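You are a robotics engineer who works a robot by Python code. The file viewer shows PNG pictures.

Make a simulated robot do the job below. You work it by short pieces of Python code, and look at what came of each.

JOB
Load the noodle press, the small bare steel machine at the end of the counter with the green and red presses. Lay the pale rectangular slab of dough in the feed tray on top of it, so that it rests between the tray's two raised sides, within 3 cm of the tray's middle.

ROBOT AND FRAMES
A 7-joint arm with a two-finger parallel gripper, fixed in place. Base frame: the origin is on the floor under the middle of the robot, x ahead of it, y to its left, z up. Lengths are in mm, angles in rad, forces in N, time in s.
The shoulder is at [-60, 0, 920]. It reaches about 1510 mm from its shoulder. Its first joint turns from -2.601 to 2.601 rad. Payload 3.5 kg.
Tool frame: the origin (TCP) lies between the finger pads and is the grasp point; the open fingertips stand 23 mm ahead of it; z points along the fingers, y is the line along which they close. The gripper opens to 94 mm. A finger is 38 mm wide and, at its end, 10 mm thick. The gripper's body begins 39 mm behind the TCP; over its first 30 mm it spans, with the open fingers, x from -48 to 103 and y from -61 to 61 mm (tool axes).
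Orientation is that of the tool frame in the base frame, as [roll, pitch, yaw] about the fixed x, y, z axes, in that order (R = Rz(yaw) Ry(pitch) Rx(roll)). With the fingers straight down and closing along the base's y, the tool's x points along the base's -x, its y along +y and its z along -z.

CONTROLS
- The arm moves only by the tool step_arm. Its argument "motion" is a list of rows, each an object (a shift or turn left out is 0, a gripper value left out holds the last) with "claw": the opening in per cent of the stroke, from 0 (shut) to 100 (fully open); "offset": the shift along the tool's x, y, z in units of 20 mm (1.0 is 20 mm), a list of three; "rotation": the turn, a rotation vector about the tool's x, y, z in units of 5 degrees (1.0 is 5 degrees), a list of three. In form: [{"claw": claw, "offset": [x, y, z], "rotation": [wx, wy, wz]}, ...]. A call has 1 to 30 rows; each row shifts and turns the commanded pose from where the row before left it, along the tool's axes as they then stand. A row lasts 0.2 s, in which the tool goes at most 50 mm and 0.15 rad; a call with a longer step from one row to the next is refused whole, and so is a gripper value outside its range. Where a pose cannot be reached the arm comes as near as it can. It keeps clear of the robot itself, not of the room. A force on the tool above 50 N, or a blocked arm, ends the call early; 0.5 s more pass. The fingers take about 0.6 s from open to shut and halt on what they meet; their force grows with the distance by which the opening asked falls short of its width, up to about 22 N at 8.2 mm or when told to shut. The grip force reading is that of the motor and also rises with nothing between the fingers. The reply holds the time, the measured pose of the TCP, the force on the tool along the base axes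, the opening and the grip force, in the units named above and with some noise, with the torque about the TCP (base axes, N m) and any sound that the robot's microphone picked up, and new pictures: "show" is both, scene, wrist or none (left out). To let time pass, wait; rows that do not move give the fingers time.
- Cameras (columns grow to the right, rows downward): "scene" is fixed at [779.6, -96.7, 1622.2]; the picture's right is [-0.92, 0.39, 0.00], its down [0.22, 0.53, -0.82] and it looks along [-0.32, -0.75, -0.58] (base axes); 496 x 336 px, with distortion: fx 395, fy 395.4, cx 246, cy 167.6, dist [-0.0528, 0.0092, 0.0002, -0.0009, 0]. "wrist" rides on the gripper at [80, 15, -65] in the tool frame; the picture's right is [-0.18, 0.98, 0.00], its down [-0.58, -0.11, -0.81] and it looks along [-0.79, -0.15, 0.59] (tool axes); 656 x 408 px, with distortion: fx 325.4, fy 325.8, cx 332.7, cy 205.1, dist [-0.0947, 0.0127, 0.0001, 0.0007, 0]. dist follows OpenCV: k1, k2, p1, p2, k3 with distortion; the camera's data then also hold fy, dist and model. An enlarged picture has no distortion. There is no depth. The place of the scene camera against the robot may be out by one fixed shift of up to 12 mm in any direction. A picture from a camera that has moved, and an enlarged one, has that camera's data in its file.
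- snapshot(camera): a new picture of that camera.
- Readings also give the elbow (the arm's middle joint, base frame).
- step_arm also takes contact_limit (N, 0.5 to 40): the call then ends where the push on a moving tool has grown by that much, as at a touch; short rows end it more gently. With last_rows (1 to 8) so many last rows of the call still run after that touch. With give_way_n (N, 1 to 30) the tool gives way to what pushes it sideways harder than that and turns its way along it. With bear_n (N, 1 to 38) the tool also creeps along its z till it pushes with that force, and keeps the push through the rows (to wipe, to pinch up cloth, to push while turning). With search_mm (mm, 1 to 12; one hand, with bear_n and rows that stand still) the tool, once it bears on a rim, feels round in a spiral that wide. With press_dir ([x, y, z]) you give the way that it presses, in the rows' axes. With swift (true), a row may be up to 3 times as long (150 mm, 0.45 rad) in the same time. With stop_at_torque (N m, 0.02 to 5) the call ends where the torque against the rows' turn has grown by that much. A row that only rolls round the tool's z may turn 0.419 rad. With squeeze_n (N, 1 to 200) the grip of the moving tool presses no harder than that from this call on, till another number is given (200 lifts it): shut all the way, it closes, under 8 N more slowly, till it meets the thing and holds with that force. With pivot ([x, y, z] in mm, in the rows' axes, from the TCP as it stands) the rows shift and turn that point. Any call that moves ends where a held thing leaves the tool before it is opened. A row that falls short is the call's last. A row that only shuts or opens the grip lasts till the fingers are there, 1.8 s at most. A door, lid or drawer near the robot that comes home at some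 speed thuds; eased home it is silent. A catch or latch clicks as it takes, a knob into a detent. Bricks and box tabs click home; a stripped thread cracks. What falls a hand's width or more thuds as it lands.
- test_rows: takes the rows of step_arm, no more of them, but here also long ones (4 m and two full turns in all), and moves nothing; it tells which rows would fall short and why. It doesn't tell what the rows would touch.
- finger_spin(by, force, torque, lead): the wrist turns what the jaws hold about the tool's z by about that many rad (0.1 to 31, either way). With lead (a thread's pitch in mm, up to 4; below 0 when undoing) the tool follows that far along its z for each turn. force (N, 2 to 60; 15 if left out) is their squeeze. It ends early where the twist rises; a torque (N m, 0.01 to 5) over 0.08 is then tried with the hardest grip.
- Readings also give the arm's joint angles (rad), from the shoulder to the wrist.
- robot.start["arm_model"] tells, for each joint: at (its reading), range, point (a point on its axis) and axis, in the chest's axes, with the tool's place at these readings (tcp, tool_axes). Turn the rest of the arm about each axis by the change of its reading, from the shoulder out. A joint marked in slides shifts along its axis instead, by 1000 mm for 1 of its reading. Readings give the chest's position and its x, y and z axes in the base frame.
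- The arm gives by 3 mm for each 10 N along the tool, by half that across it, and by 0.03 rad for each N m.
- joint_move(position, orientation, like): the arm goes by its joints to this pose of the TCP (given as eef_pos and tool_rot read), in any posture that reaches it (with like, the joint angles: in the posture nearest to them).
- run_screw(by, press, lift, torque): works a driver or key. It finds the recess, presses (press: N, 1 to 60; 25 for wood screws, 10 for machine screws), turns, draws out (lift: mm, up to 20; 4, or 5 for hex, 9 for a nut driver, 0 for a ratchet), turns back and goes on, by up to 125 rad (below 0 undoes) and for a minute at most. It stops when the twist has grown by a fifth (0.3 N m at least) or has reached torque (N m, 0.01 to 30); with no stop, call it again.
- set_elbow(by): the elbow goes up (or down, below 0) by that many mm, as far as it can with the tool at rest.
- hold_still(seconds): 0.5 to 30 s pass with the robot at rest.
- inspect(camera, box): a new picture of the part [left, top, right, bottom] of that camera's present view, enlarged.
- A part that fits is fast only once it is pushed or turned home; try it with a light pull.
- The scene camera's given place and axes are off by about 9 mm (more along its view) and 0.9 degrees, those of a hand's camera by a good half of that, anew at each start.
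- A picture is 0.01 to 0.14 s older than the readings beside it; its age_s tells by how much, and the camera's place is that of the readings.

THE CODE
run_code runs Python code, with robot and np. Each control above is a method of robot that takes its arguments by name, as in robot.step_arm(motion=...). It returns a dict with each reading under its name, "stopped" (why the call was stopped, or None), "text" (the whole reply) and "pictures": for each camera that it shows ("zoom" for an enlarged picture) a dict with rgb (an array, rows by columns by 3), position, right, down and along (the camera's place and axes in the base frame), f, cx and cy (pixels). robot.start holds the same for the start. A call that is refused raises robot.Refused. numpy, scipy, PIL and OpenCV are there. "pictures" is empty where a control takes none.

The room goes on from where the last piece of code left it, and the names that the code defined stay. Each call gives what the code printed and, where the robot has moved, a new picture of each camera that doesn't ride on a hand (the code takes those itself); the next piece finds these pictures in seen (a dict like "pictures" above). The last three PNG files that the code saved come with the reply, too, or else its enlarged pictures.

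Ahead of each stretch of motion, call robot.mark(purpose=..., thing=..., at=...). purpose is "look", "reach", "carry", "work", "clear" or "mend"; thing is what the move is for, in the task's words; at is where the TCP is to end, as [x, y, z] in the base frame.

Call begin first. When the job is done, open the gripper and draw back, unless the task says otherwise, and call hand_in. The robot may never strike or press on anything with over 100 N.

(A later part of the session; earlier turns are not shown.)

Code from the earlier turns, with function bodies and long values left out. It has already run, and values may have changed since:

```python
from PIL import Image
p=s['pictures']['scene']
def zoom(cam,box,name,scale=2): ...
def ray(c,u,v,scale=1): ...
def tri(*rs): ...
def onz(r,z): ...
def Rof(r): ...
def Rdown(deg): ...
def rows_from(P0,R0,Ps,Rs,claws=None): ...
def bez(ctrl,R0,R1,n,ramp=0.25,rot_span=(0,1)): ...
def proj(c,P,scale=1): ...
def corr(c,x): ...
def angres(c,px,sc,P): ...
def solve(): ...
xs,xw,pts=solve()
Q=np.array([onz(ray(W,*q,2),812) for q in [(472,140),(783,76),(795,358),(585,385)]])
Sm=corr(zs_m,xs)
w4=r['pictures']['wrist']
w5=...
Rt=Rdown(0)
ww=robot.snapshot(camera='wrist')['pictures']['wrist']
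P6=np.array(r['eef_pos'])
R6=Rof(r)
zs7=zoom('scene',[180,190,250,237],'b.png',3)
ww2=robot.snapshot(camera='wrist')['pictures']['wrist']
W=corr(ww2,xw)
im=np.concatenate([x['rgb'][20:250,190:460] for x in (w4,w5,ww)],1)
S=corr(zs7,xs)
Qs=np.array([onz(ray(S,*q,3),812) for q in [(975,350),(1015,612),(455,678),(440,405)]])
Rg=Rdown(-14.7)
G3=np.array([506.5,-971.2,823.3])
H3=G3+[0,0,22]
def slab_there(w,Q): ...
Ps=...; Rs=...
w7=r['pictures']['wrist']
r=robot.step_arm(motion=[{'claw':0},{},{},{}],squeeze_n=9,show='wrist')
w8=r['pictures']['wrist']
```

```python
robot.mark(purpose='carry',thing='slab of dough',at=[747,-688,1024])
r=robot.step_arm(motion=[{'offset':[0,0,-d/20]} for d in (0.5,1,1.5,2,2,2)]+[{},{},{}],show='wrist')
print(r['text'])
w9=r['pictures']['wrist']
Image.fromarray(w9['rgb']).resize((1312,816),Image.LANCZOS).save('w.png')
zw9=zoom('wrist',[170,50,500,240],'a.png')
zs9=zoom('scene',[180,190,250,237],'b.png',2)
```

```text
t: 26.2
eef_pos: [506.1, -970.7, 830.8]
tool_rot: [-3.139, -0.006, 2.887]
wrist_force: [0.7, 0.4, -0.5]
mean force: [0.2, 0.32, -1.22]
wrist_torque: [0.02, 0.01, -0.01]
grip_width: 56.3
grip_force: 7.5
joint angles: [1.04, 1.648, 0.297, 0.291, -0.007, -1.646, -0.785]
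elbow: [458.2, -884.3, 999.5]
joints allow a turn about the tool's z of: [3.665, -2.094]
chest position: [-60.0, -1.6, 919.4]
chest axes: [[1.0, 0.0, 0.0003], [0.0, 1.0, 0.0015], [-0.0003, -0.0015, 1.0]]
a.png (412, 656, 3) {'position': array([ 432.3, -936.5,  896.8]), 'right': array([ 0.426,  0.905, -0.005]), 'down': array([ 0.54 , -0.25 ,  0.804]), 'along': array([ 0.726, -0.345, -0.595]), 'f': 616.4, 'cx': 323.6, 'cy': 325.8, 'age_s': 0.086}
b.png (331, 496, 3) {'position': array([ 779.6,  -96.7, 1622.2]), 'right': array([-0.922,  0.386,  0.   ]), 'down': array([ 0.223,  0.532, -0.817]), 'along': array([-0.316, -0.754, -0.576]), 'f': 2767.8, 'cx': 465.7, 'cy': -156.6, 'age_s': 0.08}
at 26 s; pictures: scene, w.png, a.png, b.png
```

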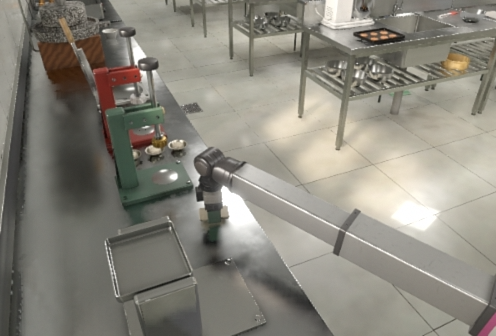

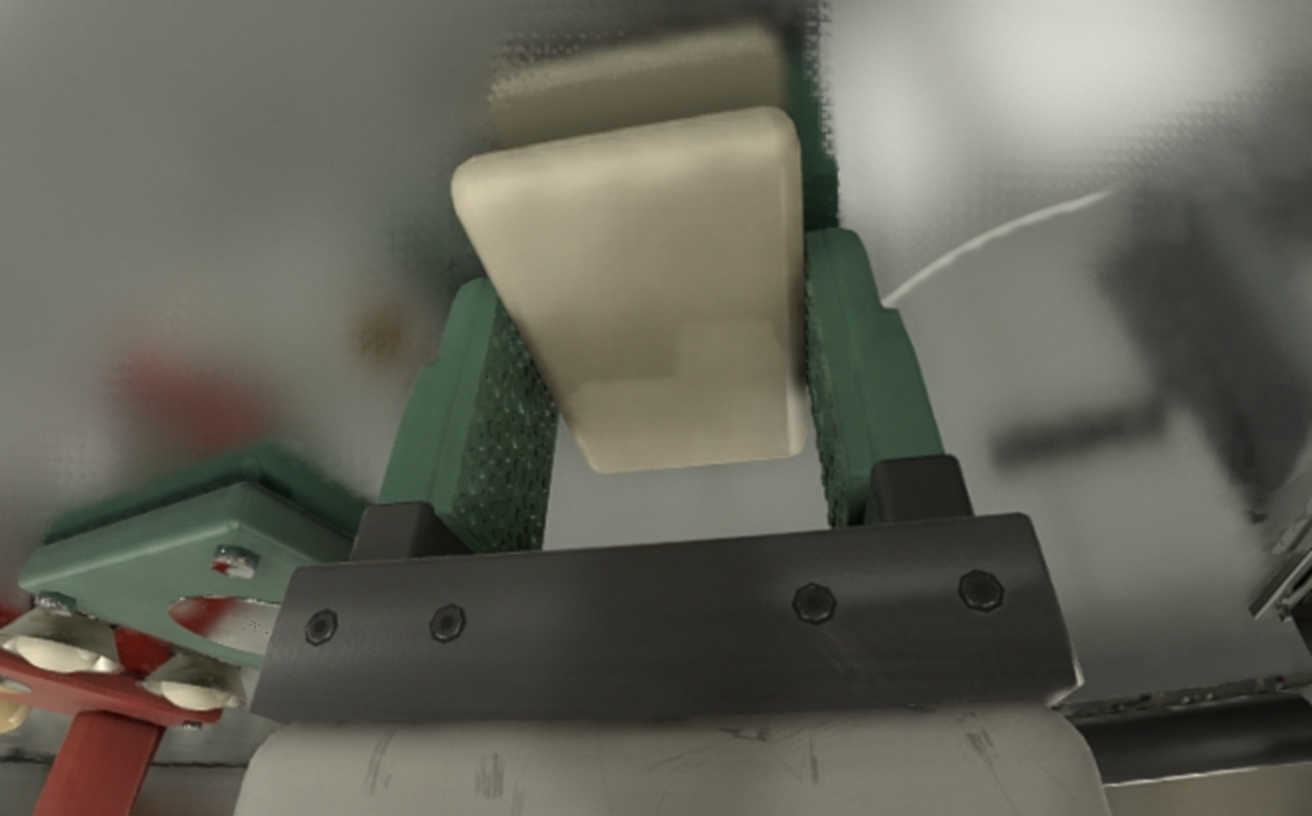

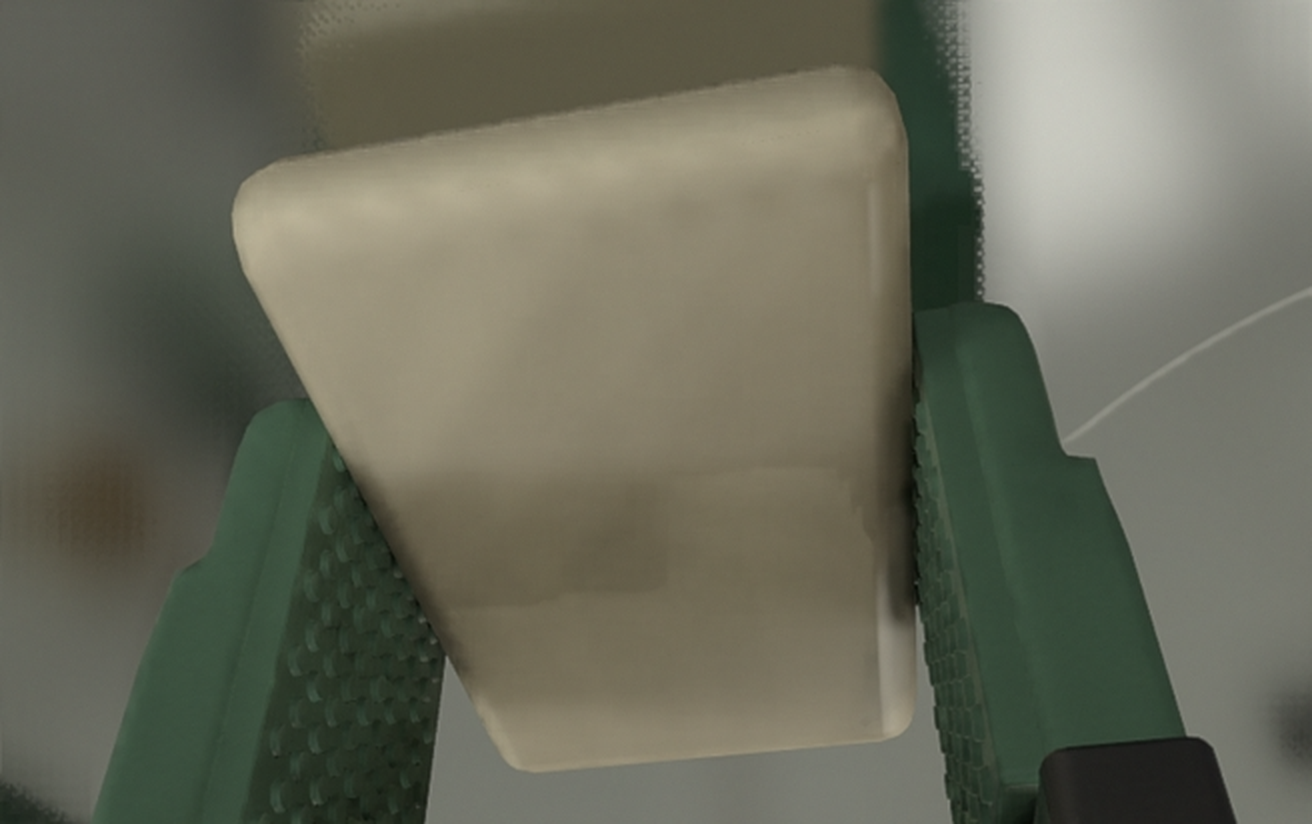

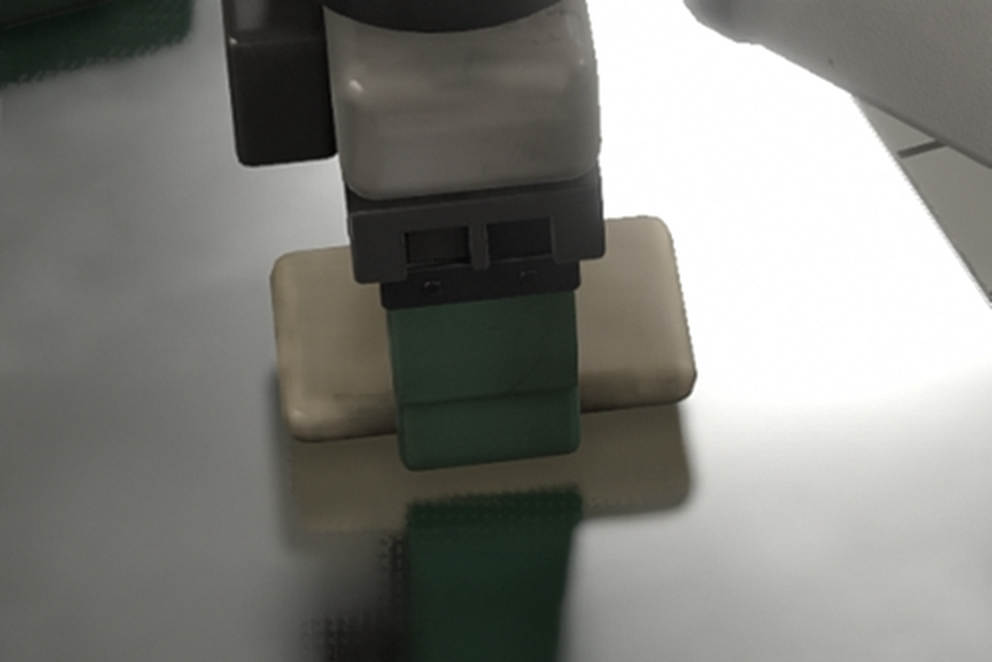

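```python
P9=np.array(r['eef_pos']);R9=Rof(r)
Rc=Rdown(-14.6)
H2=np.array([725,-712,1072.])
Ps,Rs=bez([P9,P9+[0,0,165],[525,-950,1105],[650,-802,1120],H2],Rc,Rt,24,ramp=0.35,rot_span=(0.1,0.9))
print(np.round(Ps[12:]))
robot.mark(purpose='carry',thing='slab of dough',at=[747,-688,1023])
r=robot.step_arm(motion=rows_from(P9,Rc,Ps,Rs),show='wrist')
print(r['text'])
w10=r['pictures']['wrist']
Image.fromarray(w10['rgb']).resize((1312,816),Image.LANCZOS).save('w.png')
zs10=zoom('scene',[70,185,263,316],'c.png',3)
```

```text
[[ 580. -885. 1076.]
 [ 598. -864. 1085.]
 [ 616. -842. 1091.]
 [ 634. -820. 1094.]
 [ 653. -798. 1095.]
 [ 670. -777. 1093.]
 [ 686. -758. 1089.]
 [ 700. -742. 1085.]
 [ 711. -729. 1080.]
 [ 719. -720. 1076.]
 [ 723. -714. 1073.]
 [ 725. -712. 1072.]]
t: 31.3
eef_pos: [725.5, -712.3, 1073.1]
tool_rot: [3.14, -0.002, 3.139]
wrist_force: [0.6, -0.5, -1.0]
wrist_torque: [0.0, 0.03, 0.01]
grip_width: 56.3
grip_force: 7.7
joint angles: [0.735, 1.869, 0.286, 0.283, -0.002, -1.871, -0.735]
elbow: [653.1, -648.4, 1217.0]
joints allow a turn about the tool's z of: [3.665, -2.269]
chest position: [-59.9, -1.1, 919.4]
chest axes: [[1.0, 0.0, 0.0002], [0.0, 1.0, 0.001], [-0.0002, -0.001, 1.0]]
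c.png (331, 496, 3) {'position': array([ 779.6,  -96.7, 1622.2]), 'right': array([-0.922,  0.386,  0.   ]), 'down': array([ 0.223,  0.532, -0.817]), 'along': array([-0.316, -0.754, -0.576]), 'f': 979.9, 'cx': 448.4, 'cy': -43.3, 'age_s': 0.068}
at 31 s; pictures: scene, w.png, c.png
```

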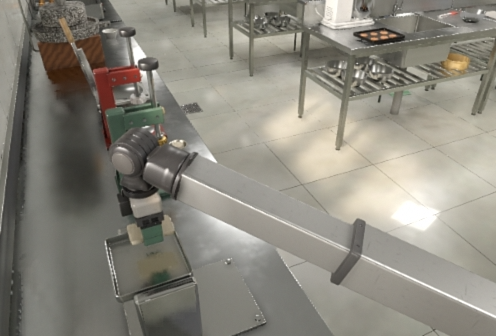

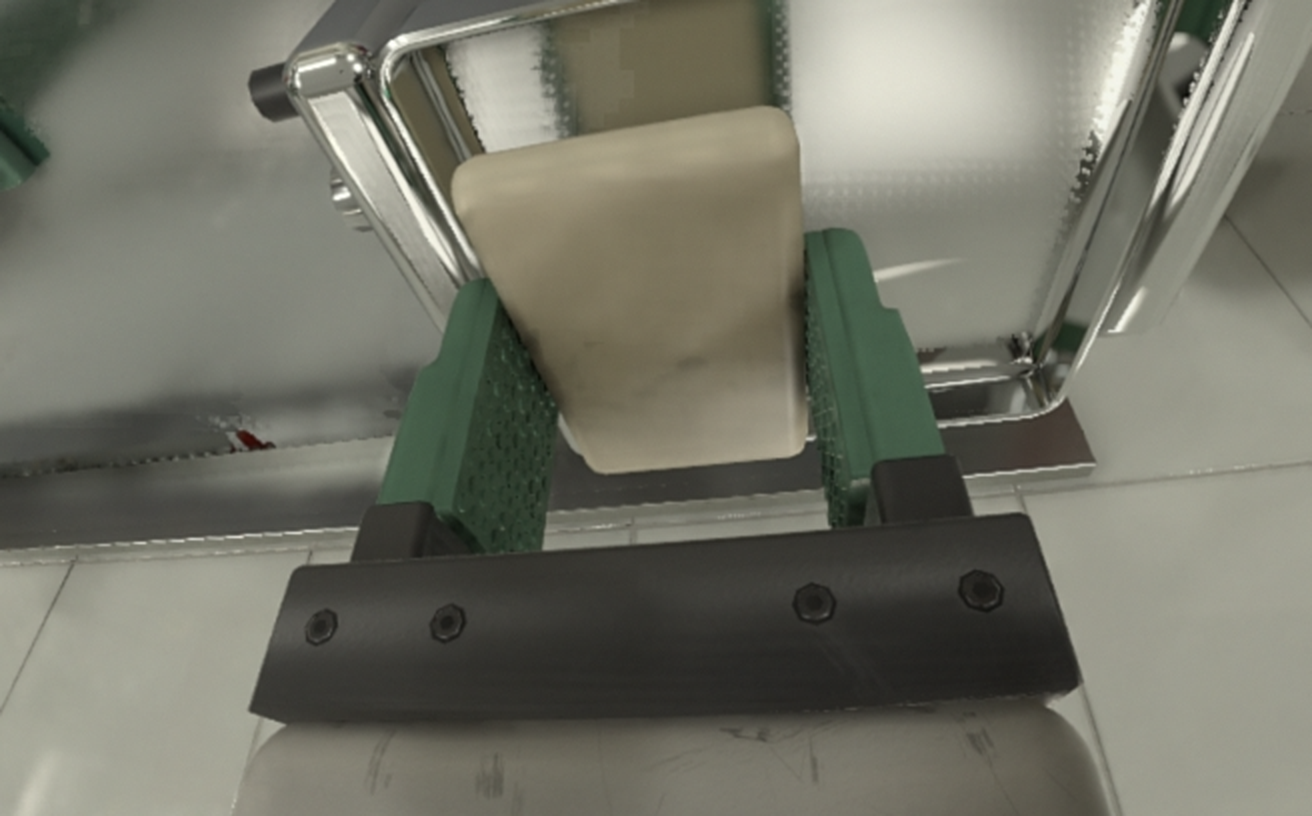

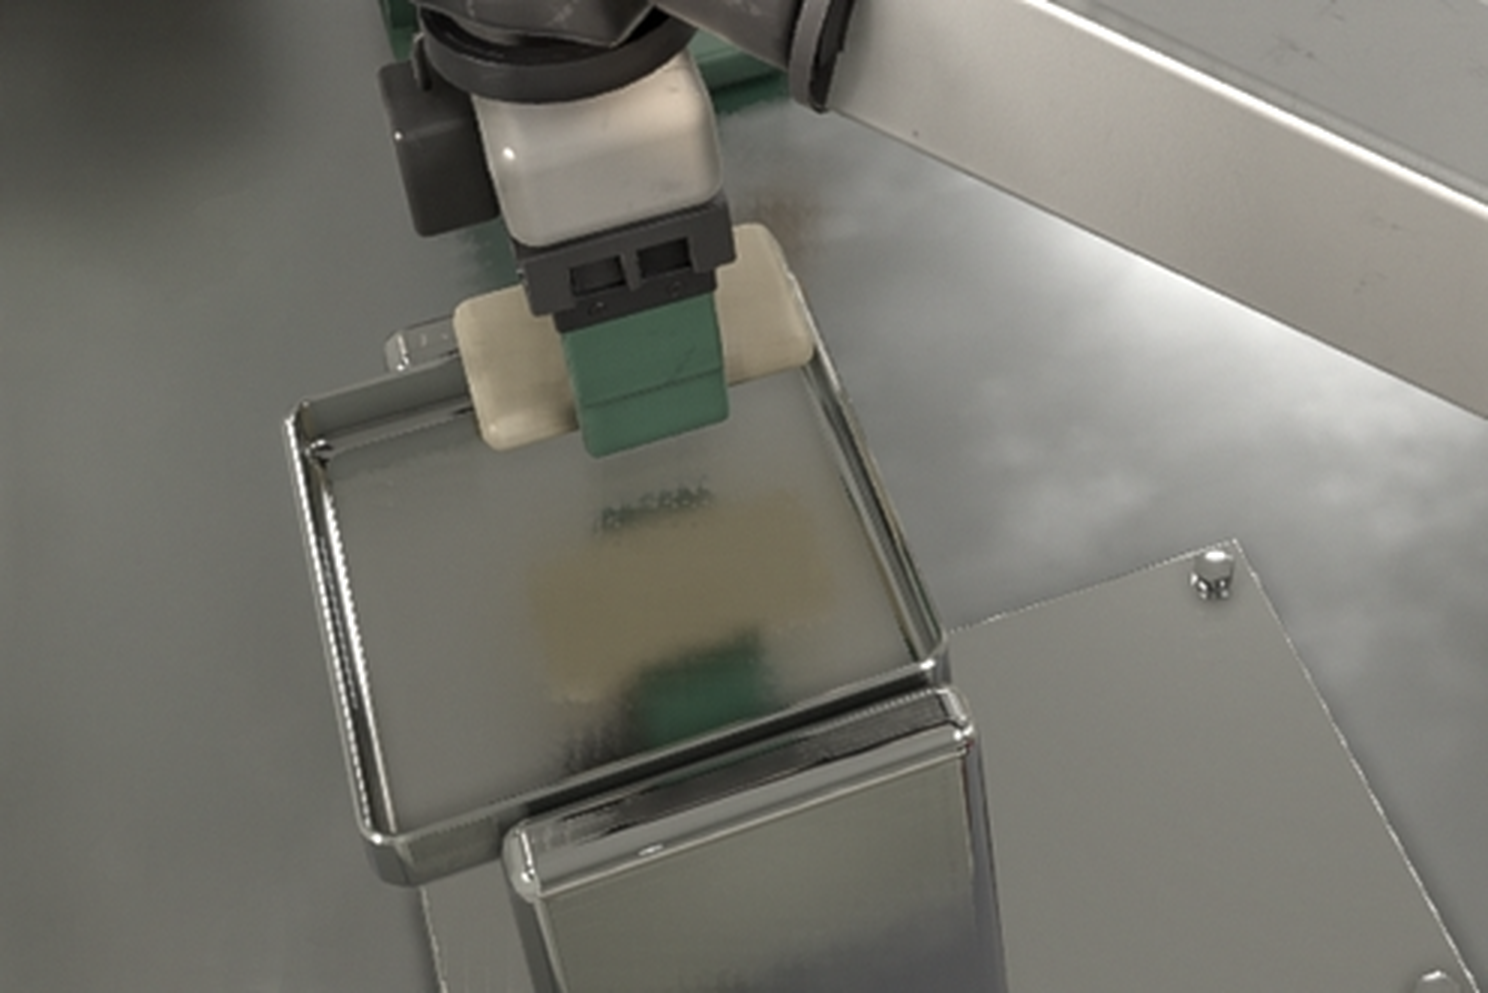

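```python
P10=np.array(r['eef_pos']);R10=Rof(r)
W=corr(w10,xw);S=corr(zs10,xs)
print('front -y',tri(ray(Sm,784,122,3),ray(W,390,50,2)))
print('back +y',tri(ray(Sm,378,688,3),ray(W,1051,408,2)))
print('fingertip check',[proj(S,P10+R10.apply(q),3) for q in ([19,37.5,22.5],[-19,37.5,22.5])])
# floor: foot of the far wall, and the slab's mirror image
for q in [(325,312),(782,182),(550,243)]:
    o,d=ray(Sm,*q,3);print('wall foot',o+d*(-765-o[1])/d[1])
T=P10+R10.apply([0,-37,23]);o,d=ray(S,655,497,3);t=((T-o)[:2]@d[:2])/(d[:2]@d[:2]);M=o+t*d;print('floor by mirror',(T[2]+M[2])/2)
T=P10+R10.apply([0,28,23]);o,d=ray(S,700,652,3);t=((T-o)[:2]@d[:2])/(d[:2]@d[:2]);M=o+t*d;print('floor by mirror',(T[2]+M[2])/2)
zt=P10[2]-10.5
Qh=np.array([onz(ray(W,*q,2),zt) for q in [(478,225),(783,165),(788,452),(603,467)]]);print(R10.inv().apply(Qh.mean(0)-P10))
```

```text
front -y (array([ 674.244, -758.651, 1021.835]), [2.1, 2.1])
back +y (array([ 818.49, -602.35, 1020.82]), [1.2, 1.2])
fingertip check [array([741.147, 425.066]), array([600.552, 466.959])]
wall foot [ 814.979 -765.     995.207]
wall foot [ 678.133 -765.     994.394]
wall foot [ 749.054 -765.     996.791]
floor by mirror 1003.7489204452559
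floor by mirror 1004.0021310624379
[ 1.939 -0.735 10.503]
at 31 s; pictures: none, as the robot has not moved
```

```python
E=np.array([748,-682,1030.])
Ps,Rs=bez([P10,[742,-690,1063],[748,-682,1055],E],R10,Rt,15,ramp=0.15)
Ps=Ps[:-1]+[E-[0,0,1.3*i] for i in range(1,9)];Rs=Rs[:-1]+[Rt]*8
robot.mark(purpose='carry',thing='slab of dough',at=[748,-682,1026])
r=robot.step_arm(motion=rows_from(P10,R10,Ps,Rs),contact_limit=2.5,show='wrist')
print(r['text'])
w11=r['pictures']['wrist']
Image.fromarray(w11['rgb']).resize((1312,816),Image.LANCZOS).save('w.png')
zs11=zoom('scene',[80,208,220,302],'c.png',3)
```

```text
t: 35.4
eef_pos: [747.6, -682.9, 1027.9]
tool_rot: [3.14, -0.002, 3.139]
wrist_force: [-0.1, 0.2, -0.8]
wrist_torque: [0.0, 0.01, -0.02]
grip_width: 56.3
grip_force: 7.4
joint angles: [0.7, 1.831, 0.279, 0.274, -0.002, -1.831, -0.698]
elbow: [676.8, -620.2, 1172.4]
joints allow a turn about the tool's z of: [3.665, -2.269]
chest position: [-59.9, -1.1, 919.4]
chest axes: [[1.0, 0.0, 0.0002], [0.0, 1.0, 0.001], [-0.0002, -0.001, 1.0]]
stopped in row 18: the force on the tool changed by as much as was asked; the commanded pose now lies on the row's line, as far along as the tool got
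c.png (331, 496, 3) {'position': array([ 779.6,  -96.7, 1622.2]), 'right': array([-0.922,  0.386,  0.   ]), 'down': array([ 0.223,  0.532, -0.817]), 'along': array([-0.316, -0.754, -0.576]), 'f': 1364.6, 'cx': 583.5, 'cy': -139.7, 'age_s': 0.09}
at 35 s; pictures: scene, w.png, c.png
```

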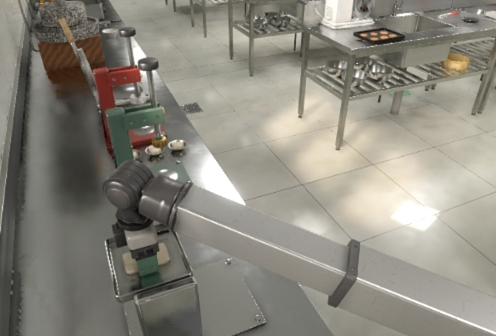

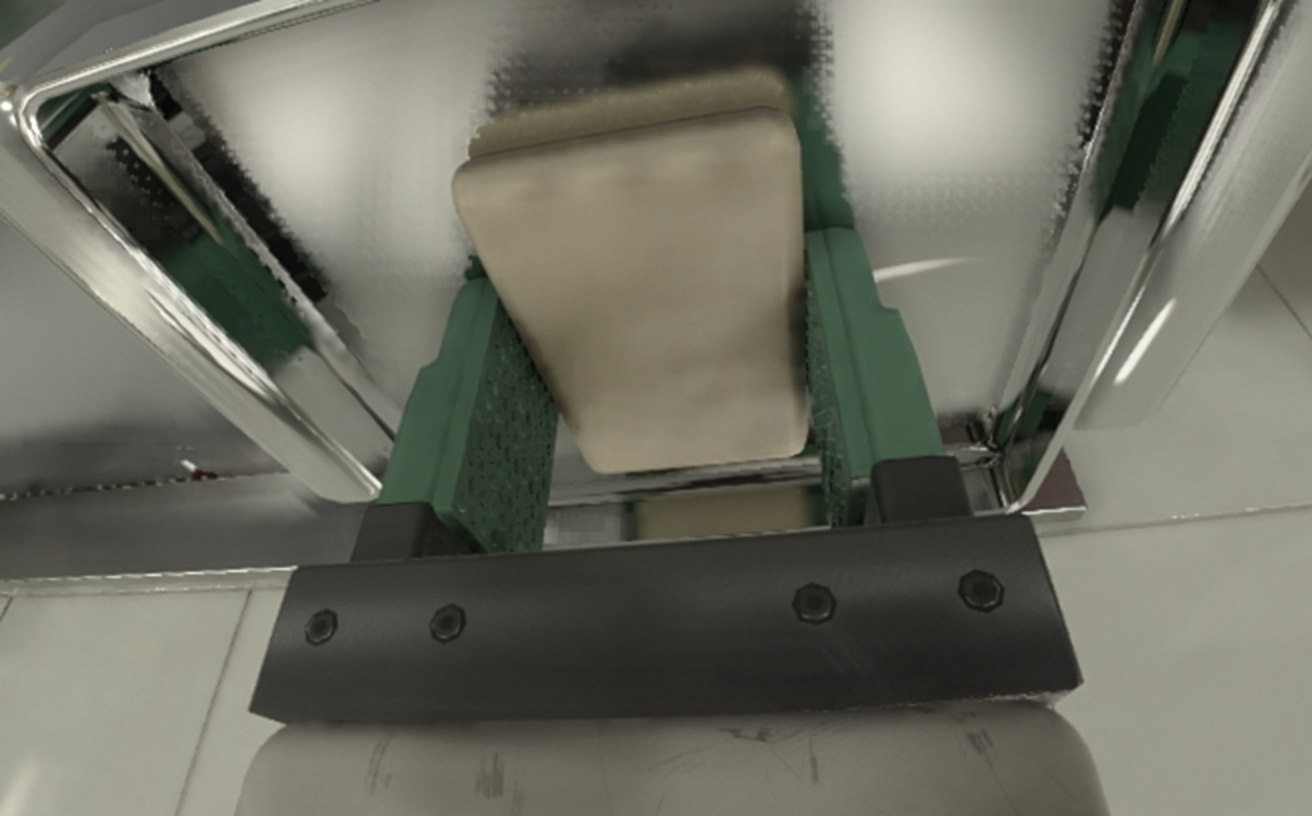

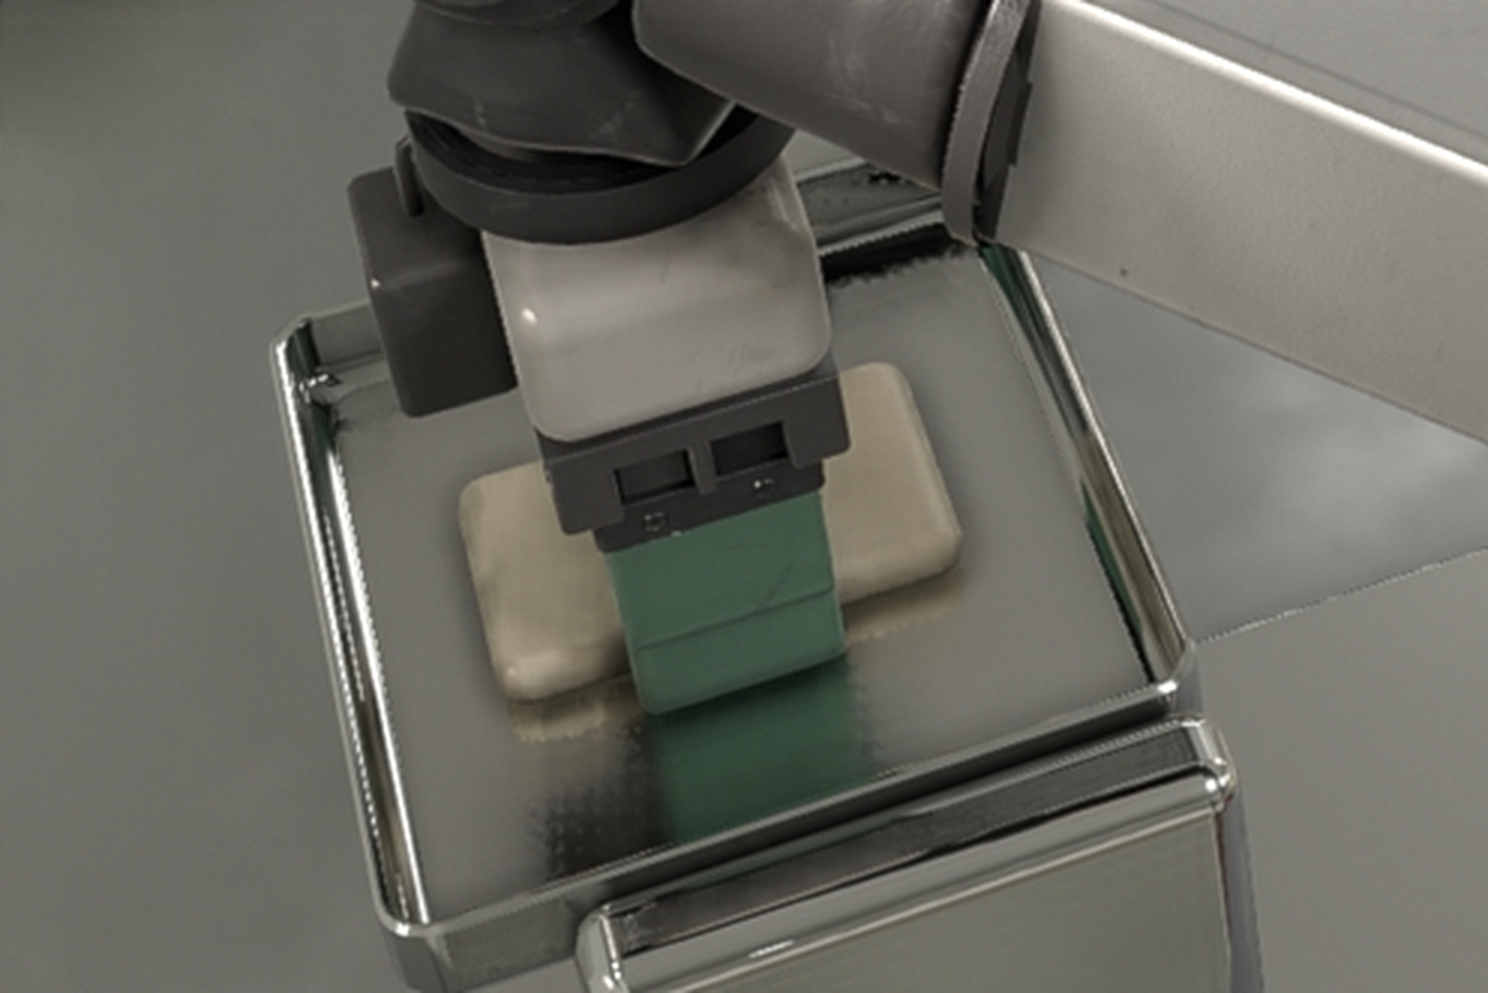

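```python
P11=np.array(r['eef_pos']);R11=Rof(r)
F=np.array([630,-683,1160.])
robot.mark(purpose='clear',thing='slab of dough',at=[float(a) for a in F])
r=robot.step_arm(motion=[{'claw':100}])
print(r['grip_width'],r['wrist_force'],r['stopped'])
if r['grip_width']>85:
    Ps,Rs=bez([P11,P11+[0,0,70],P11+[-15,0,115],F],R11,R11,10,ramp=0.4)
    r=robot.step_arm(motion=rows_from(P11,R11,Ps,Rs),show='wrist')
    print(r['text'])
    w12=r['pictures']['wrist']
    Image.fromarray(w12['rgb']).resize((1312,816),Image.LANCZOS).save('w.png')
zs12=zoom('scene',[80,208,220,302],'c.png',3)
```

```text
94.0 [-1.0, -0.2, 0.0] None
t: 38.9
eef_pos: [630.7, -683.0, 1156.3]
tool_rot: [3.138, -0.002, 3.139]
wrist_force: [0.2, 0.0, 0.5]
wrist_torque: [0.01, 0.0, 0.04]
grip_width: 94.0
grip_force: 0.1
joint angles: [0.778, 1.97, 0.258, 0.255, -0.002, -1.972, -0.777]
elbow: [566.0, -616.5, 1291.9]
joints allow a turn about the tool's z of: [0.0, -2.094]
chest position: [-60.0, -1.1, 919.4]
chest axes: [[1.0, -0.0001, 0.0003], [0.0001, 1.0, 0.001], [-0.0003, -0.001, 1.0]]
c.png (331, 496, 3) {'position': array([ 779.6,  -96.7, 1622.2]), 'right': array([-0.922,  0.386,  0.   ]), 'down': array([ 0.223,  0.532, -0.817]), 'along': array([-0.316, -0.754, -0.576]), 'f': 1364.6, 'cx': 583.5, 'cy': -139.7, 'age_s': 0.079}
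at 39 s; pictures: scene, w.png, c.png
```

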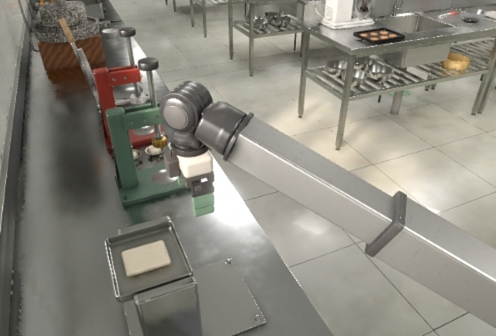

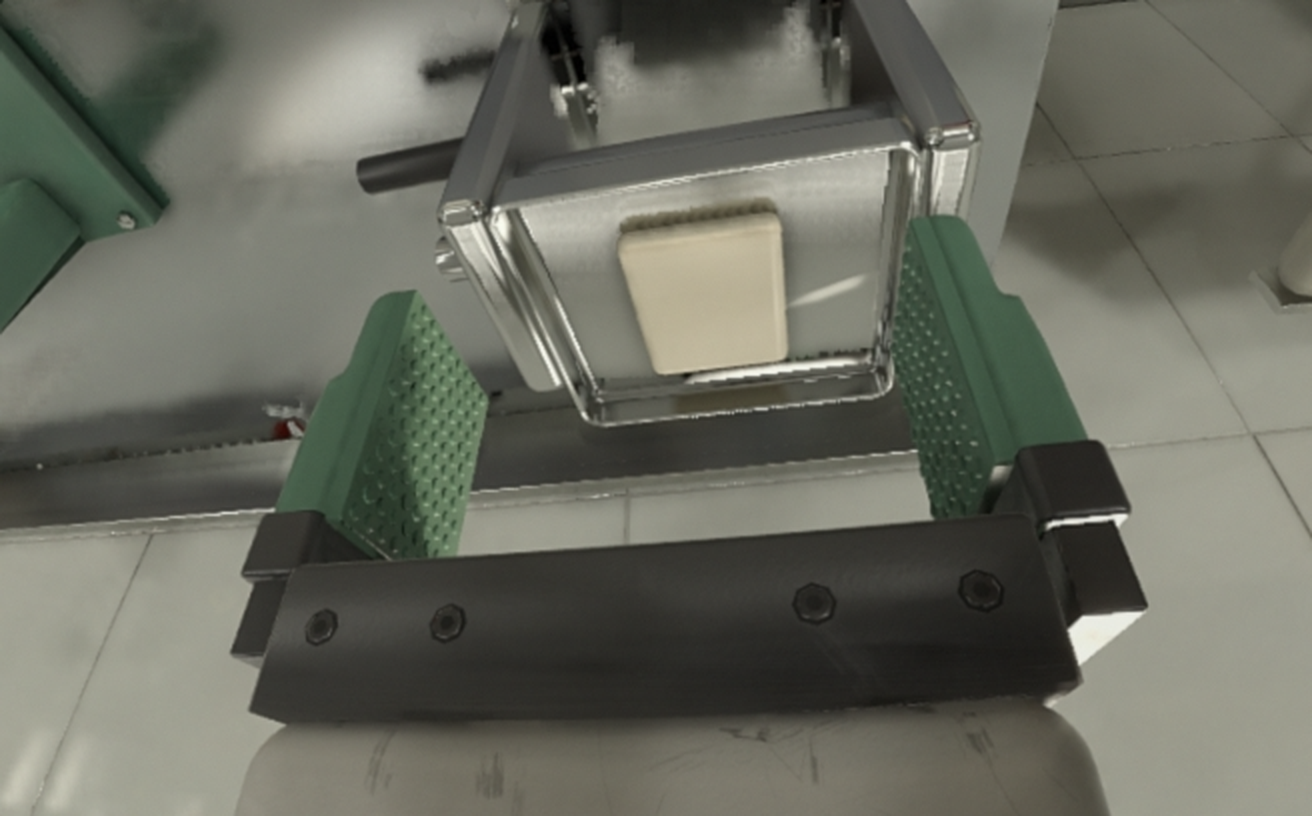

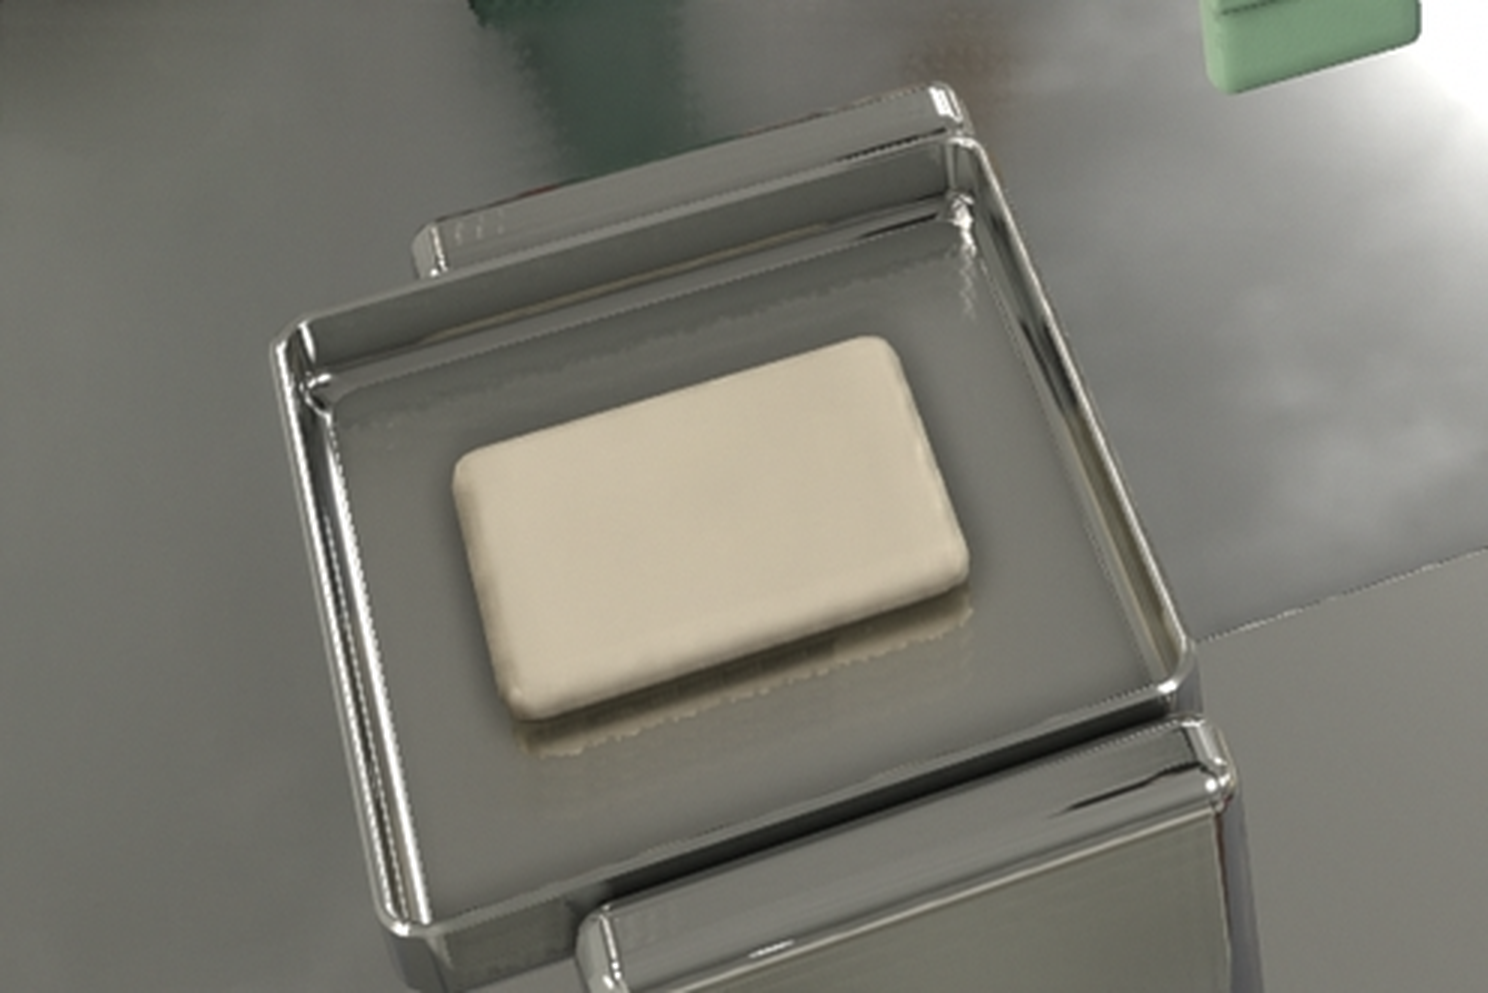

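```python
S=corr(zs12,xs);W=corr(w12,xw)
for c,sc,tq,sq in [(S,3,[(285,328),(968,140),(1183,678),(392,925)],[(472,463),(875,347),(948,548),(520,680)]),(W,2,[(492,210),(912,146),(886,395),(594,424)],[(630,252),(770,228),(778,357),(660,371)])]:
    t=np.mean([onz(ray(c,*q,sc),1021) for q in tq],0);s_=np.mean([onz(ray(c,*q,sc),1016.5) for q in sq],0)
    print(t,s_,np.linalg.norm((t-s_)[:2]))
e=robot.snapshot(camera='scene')['pictures']['scene']
Image.fromarray(np.concatenate([p['rgb'][:,:300],e['rgb'][:,:300]],1)).resize((1500,840),Image.LANCZOS).save('c.png')
```

```text
[ 747.508 -682.948 1021.   ] [ 748.83  -684.586 1016.5  ] 2.1048209370280513
[ 744.136 -680.432 1021.   ] [ 743.454 -684.433 1016.5  ] 4.0595783233297515
at 39 s; pictures: c.png
```

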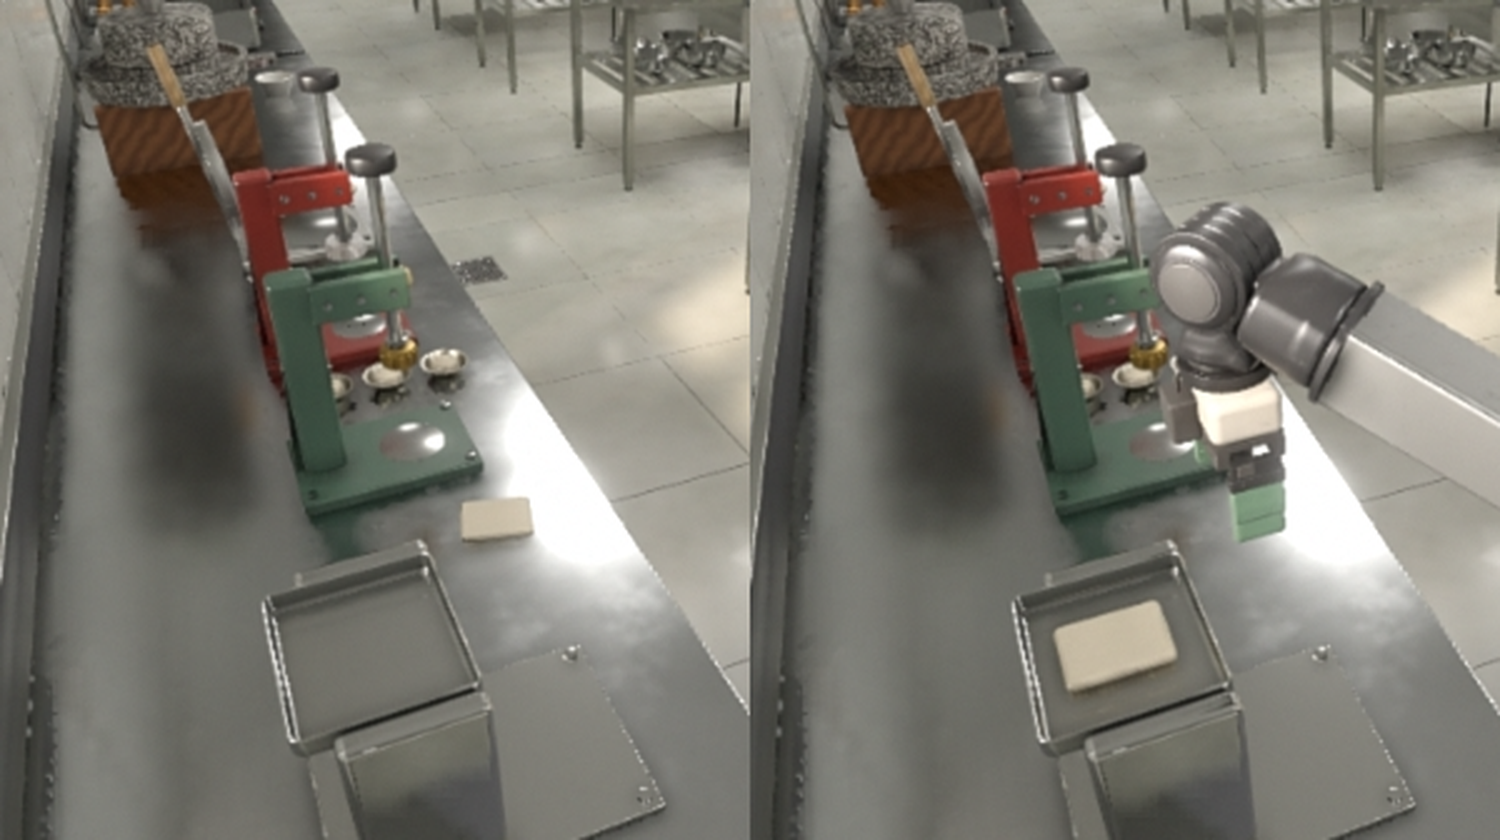

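Request:
hand_in()

```text
Handed in.
```

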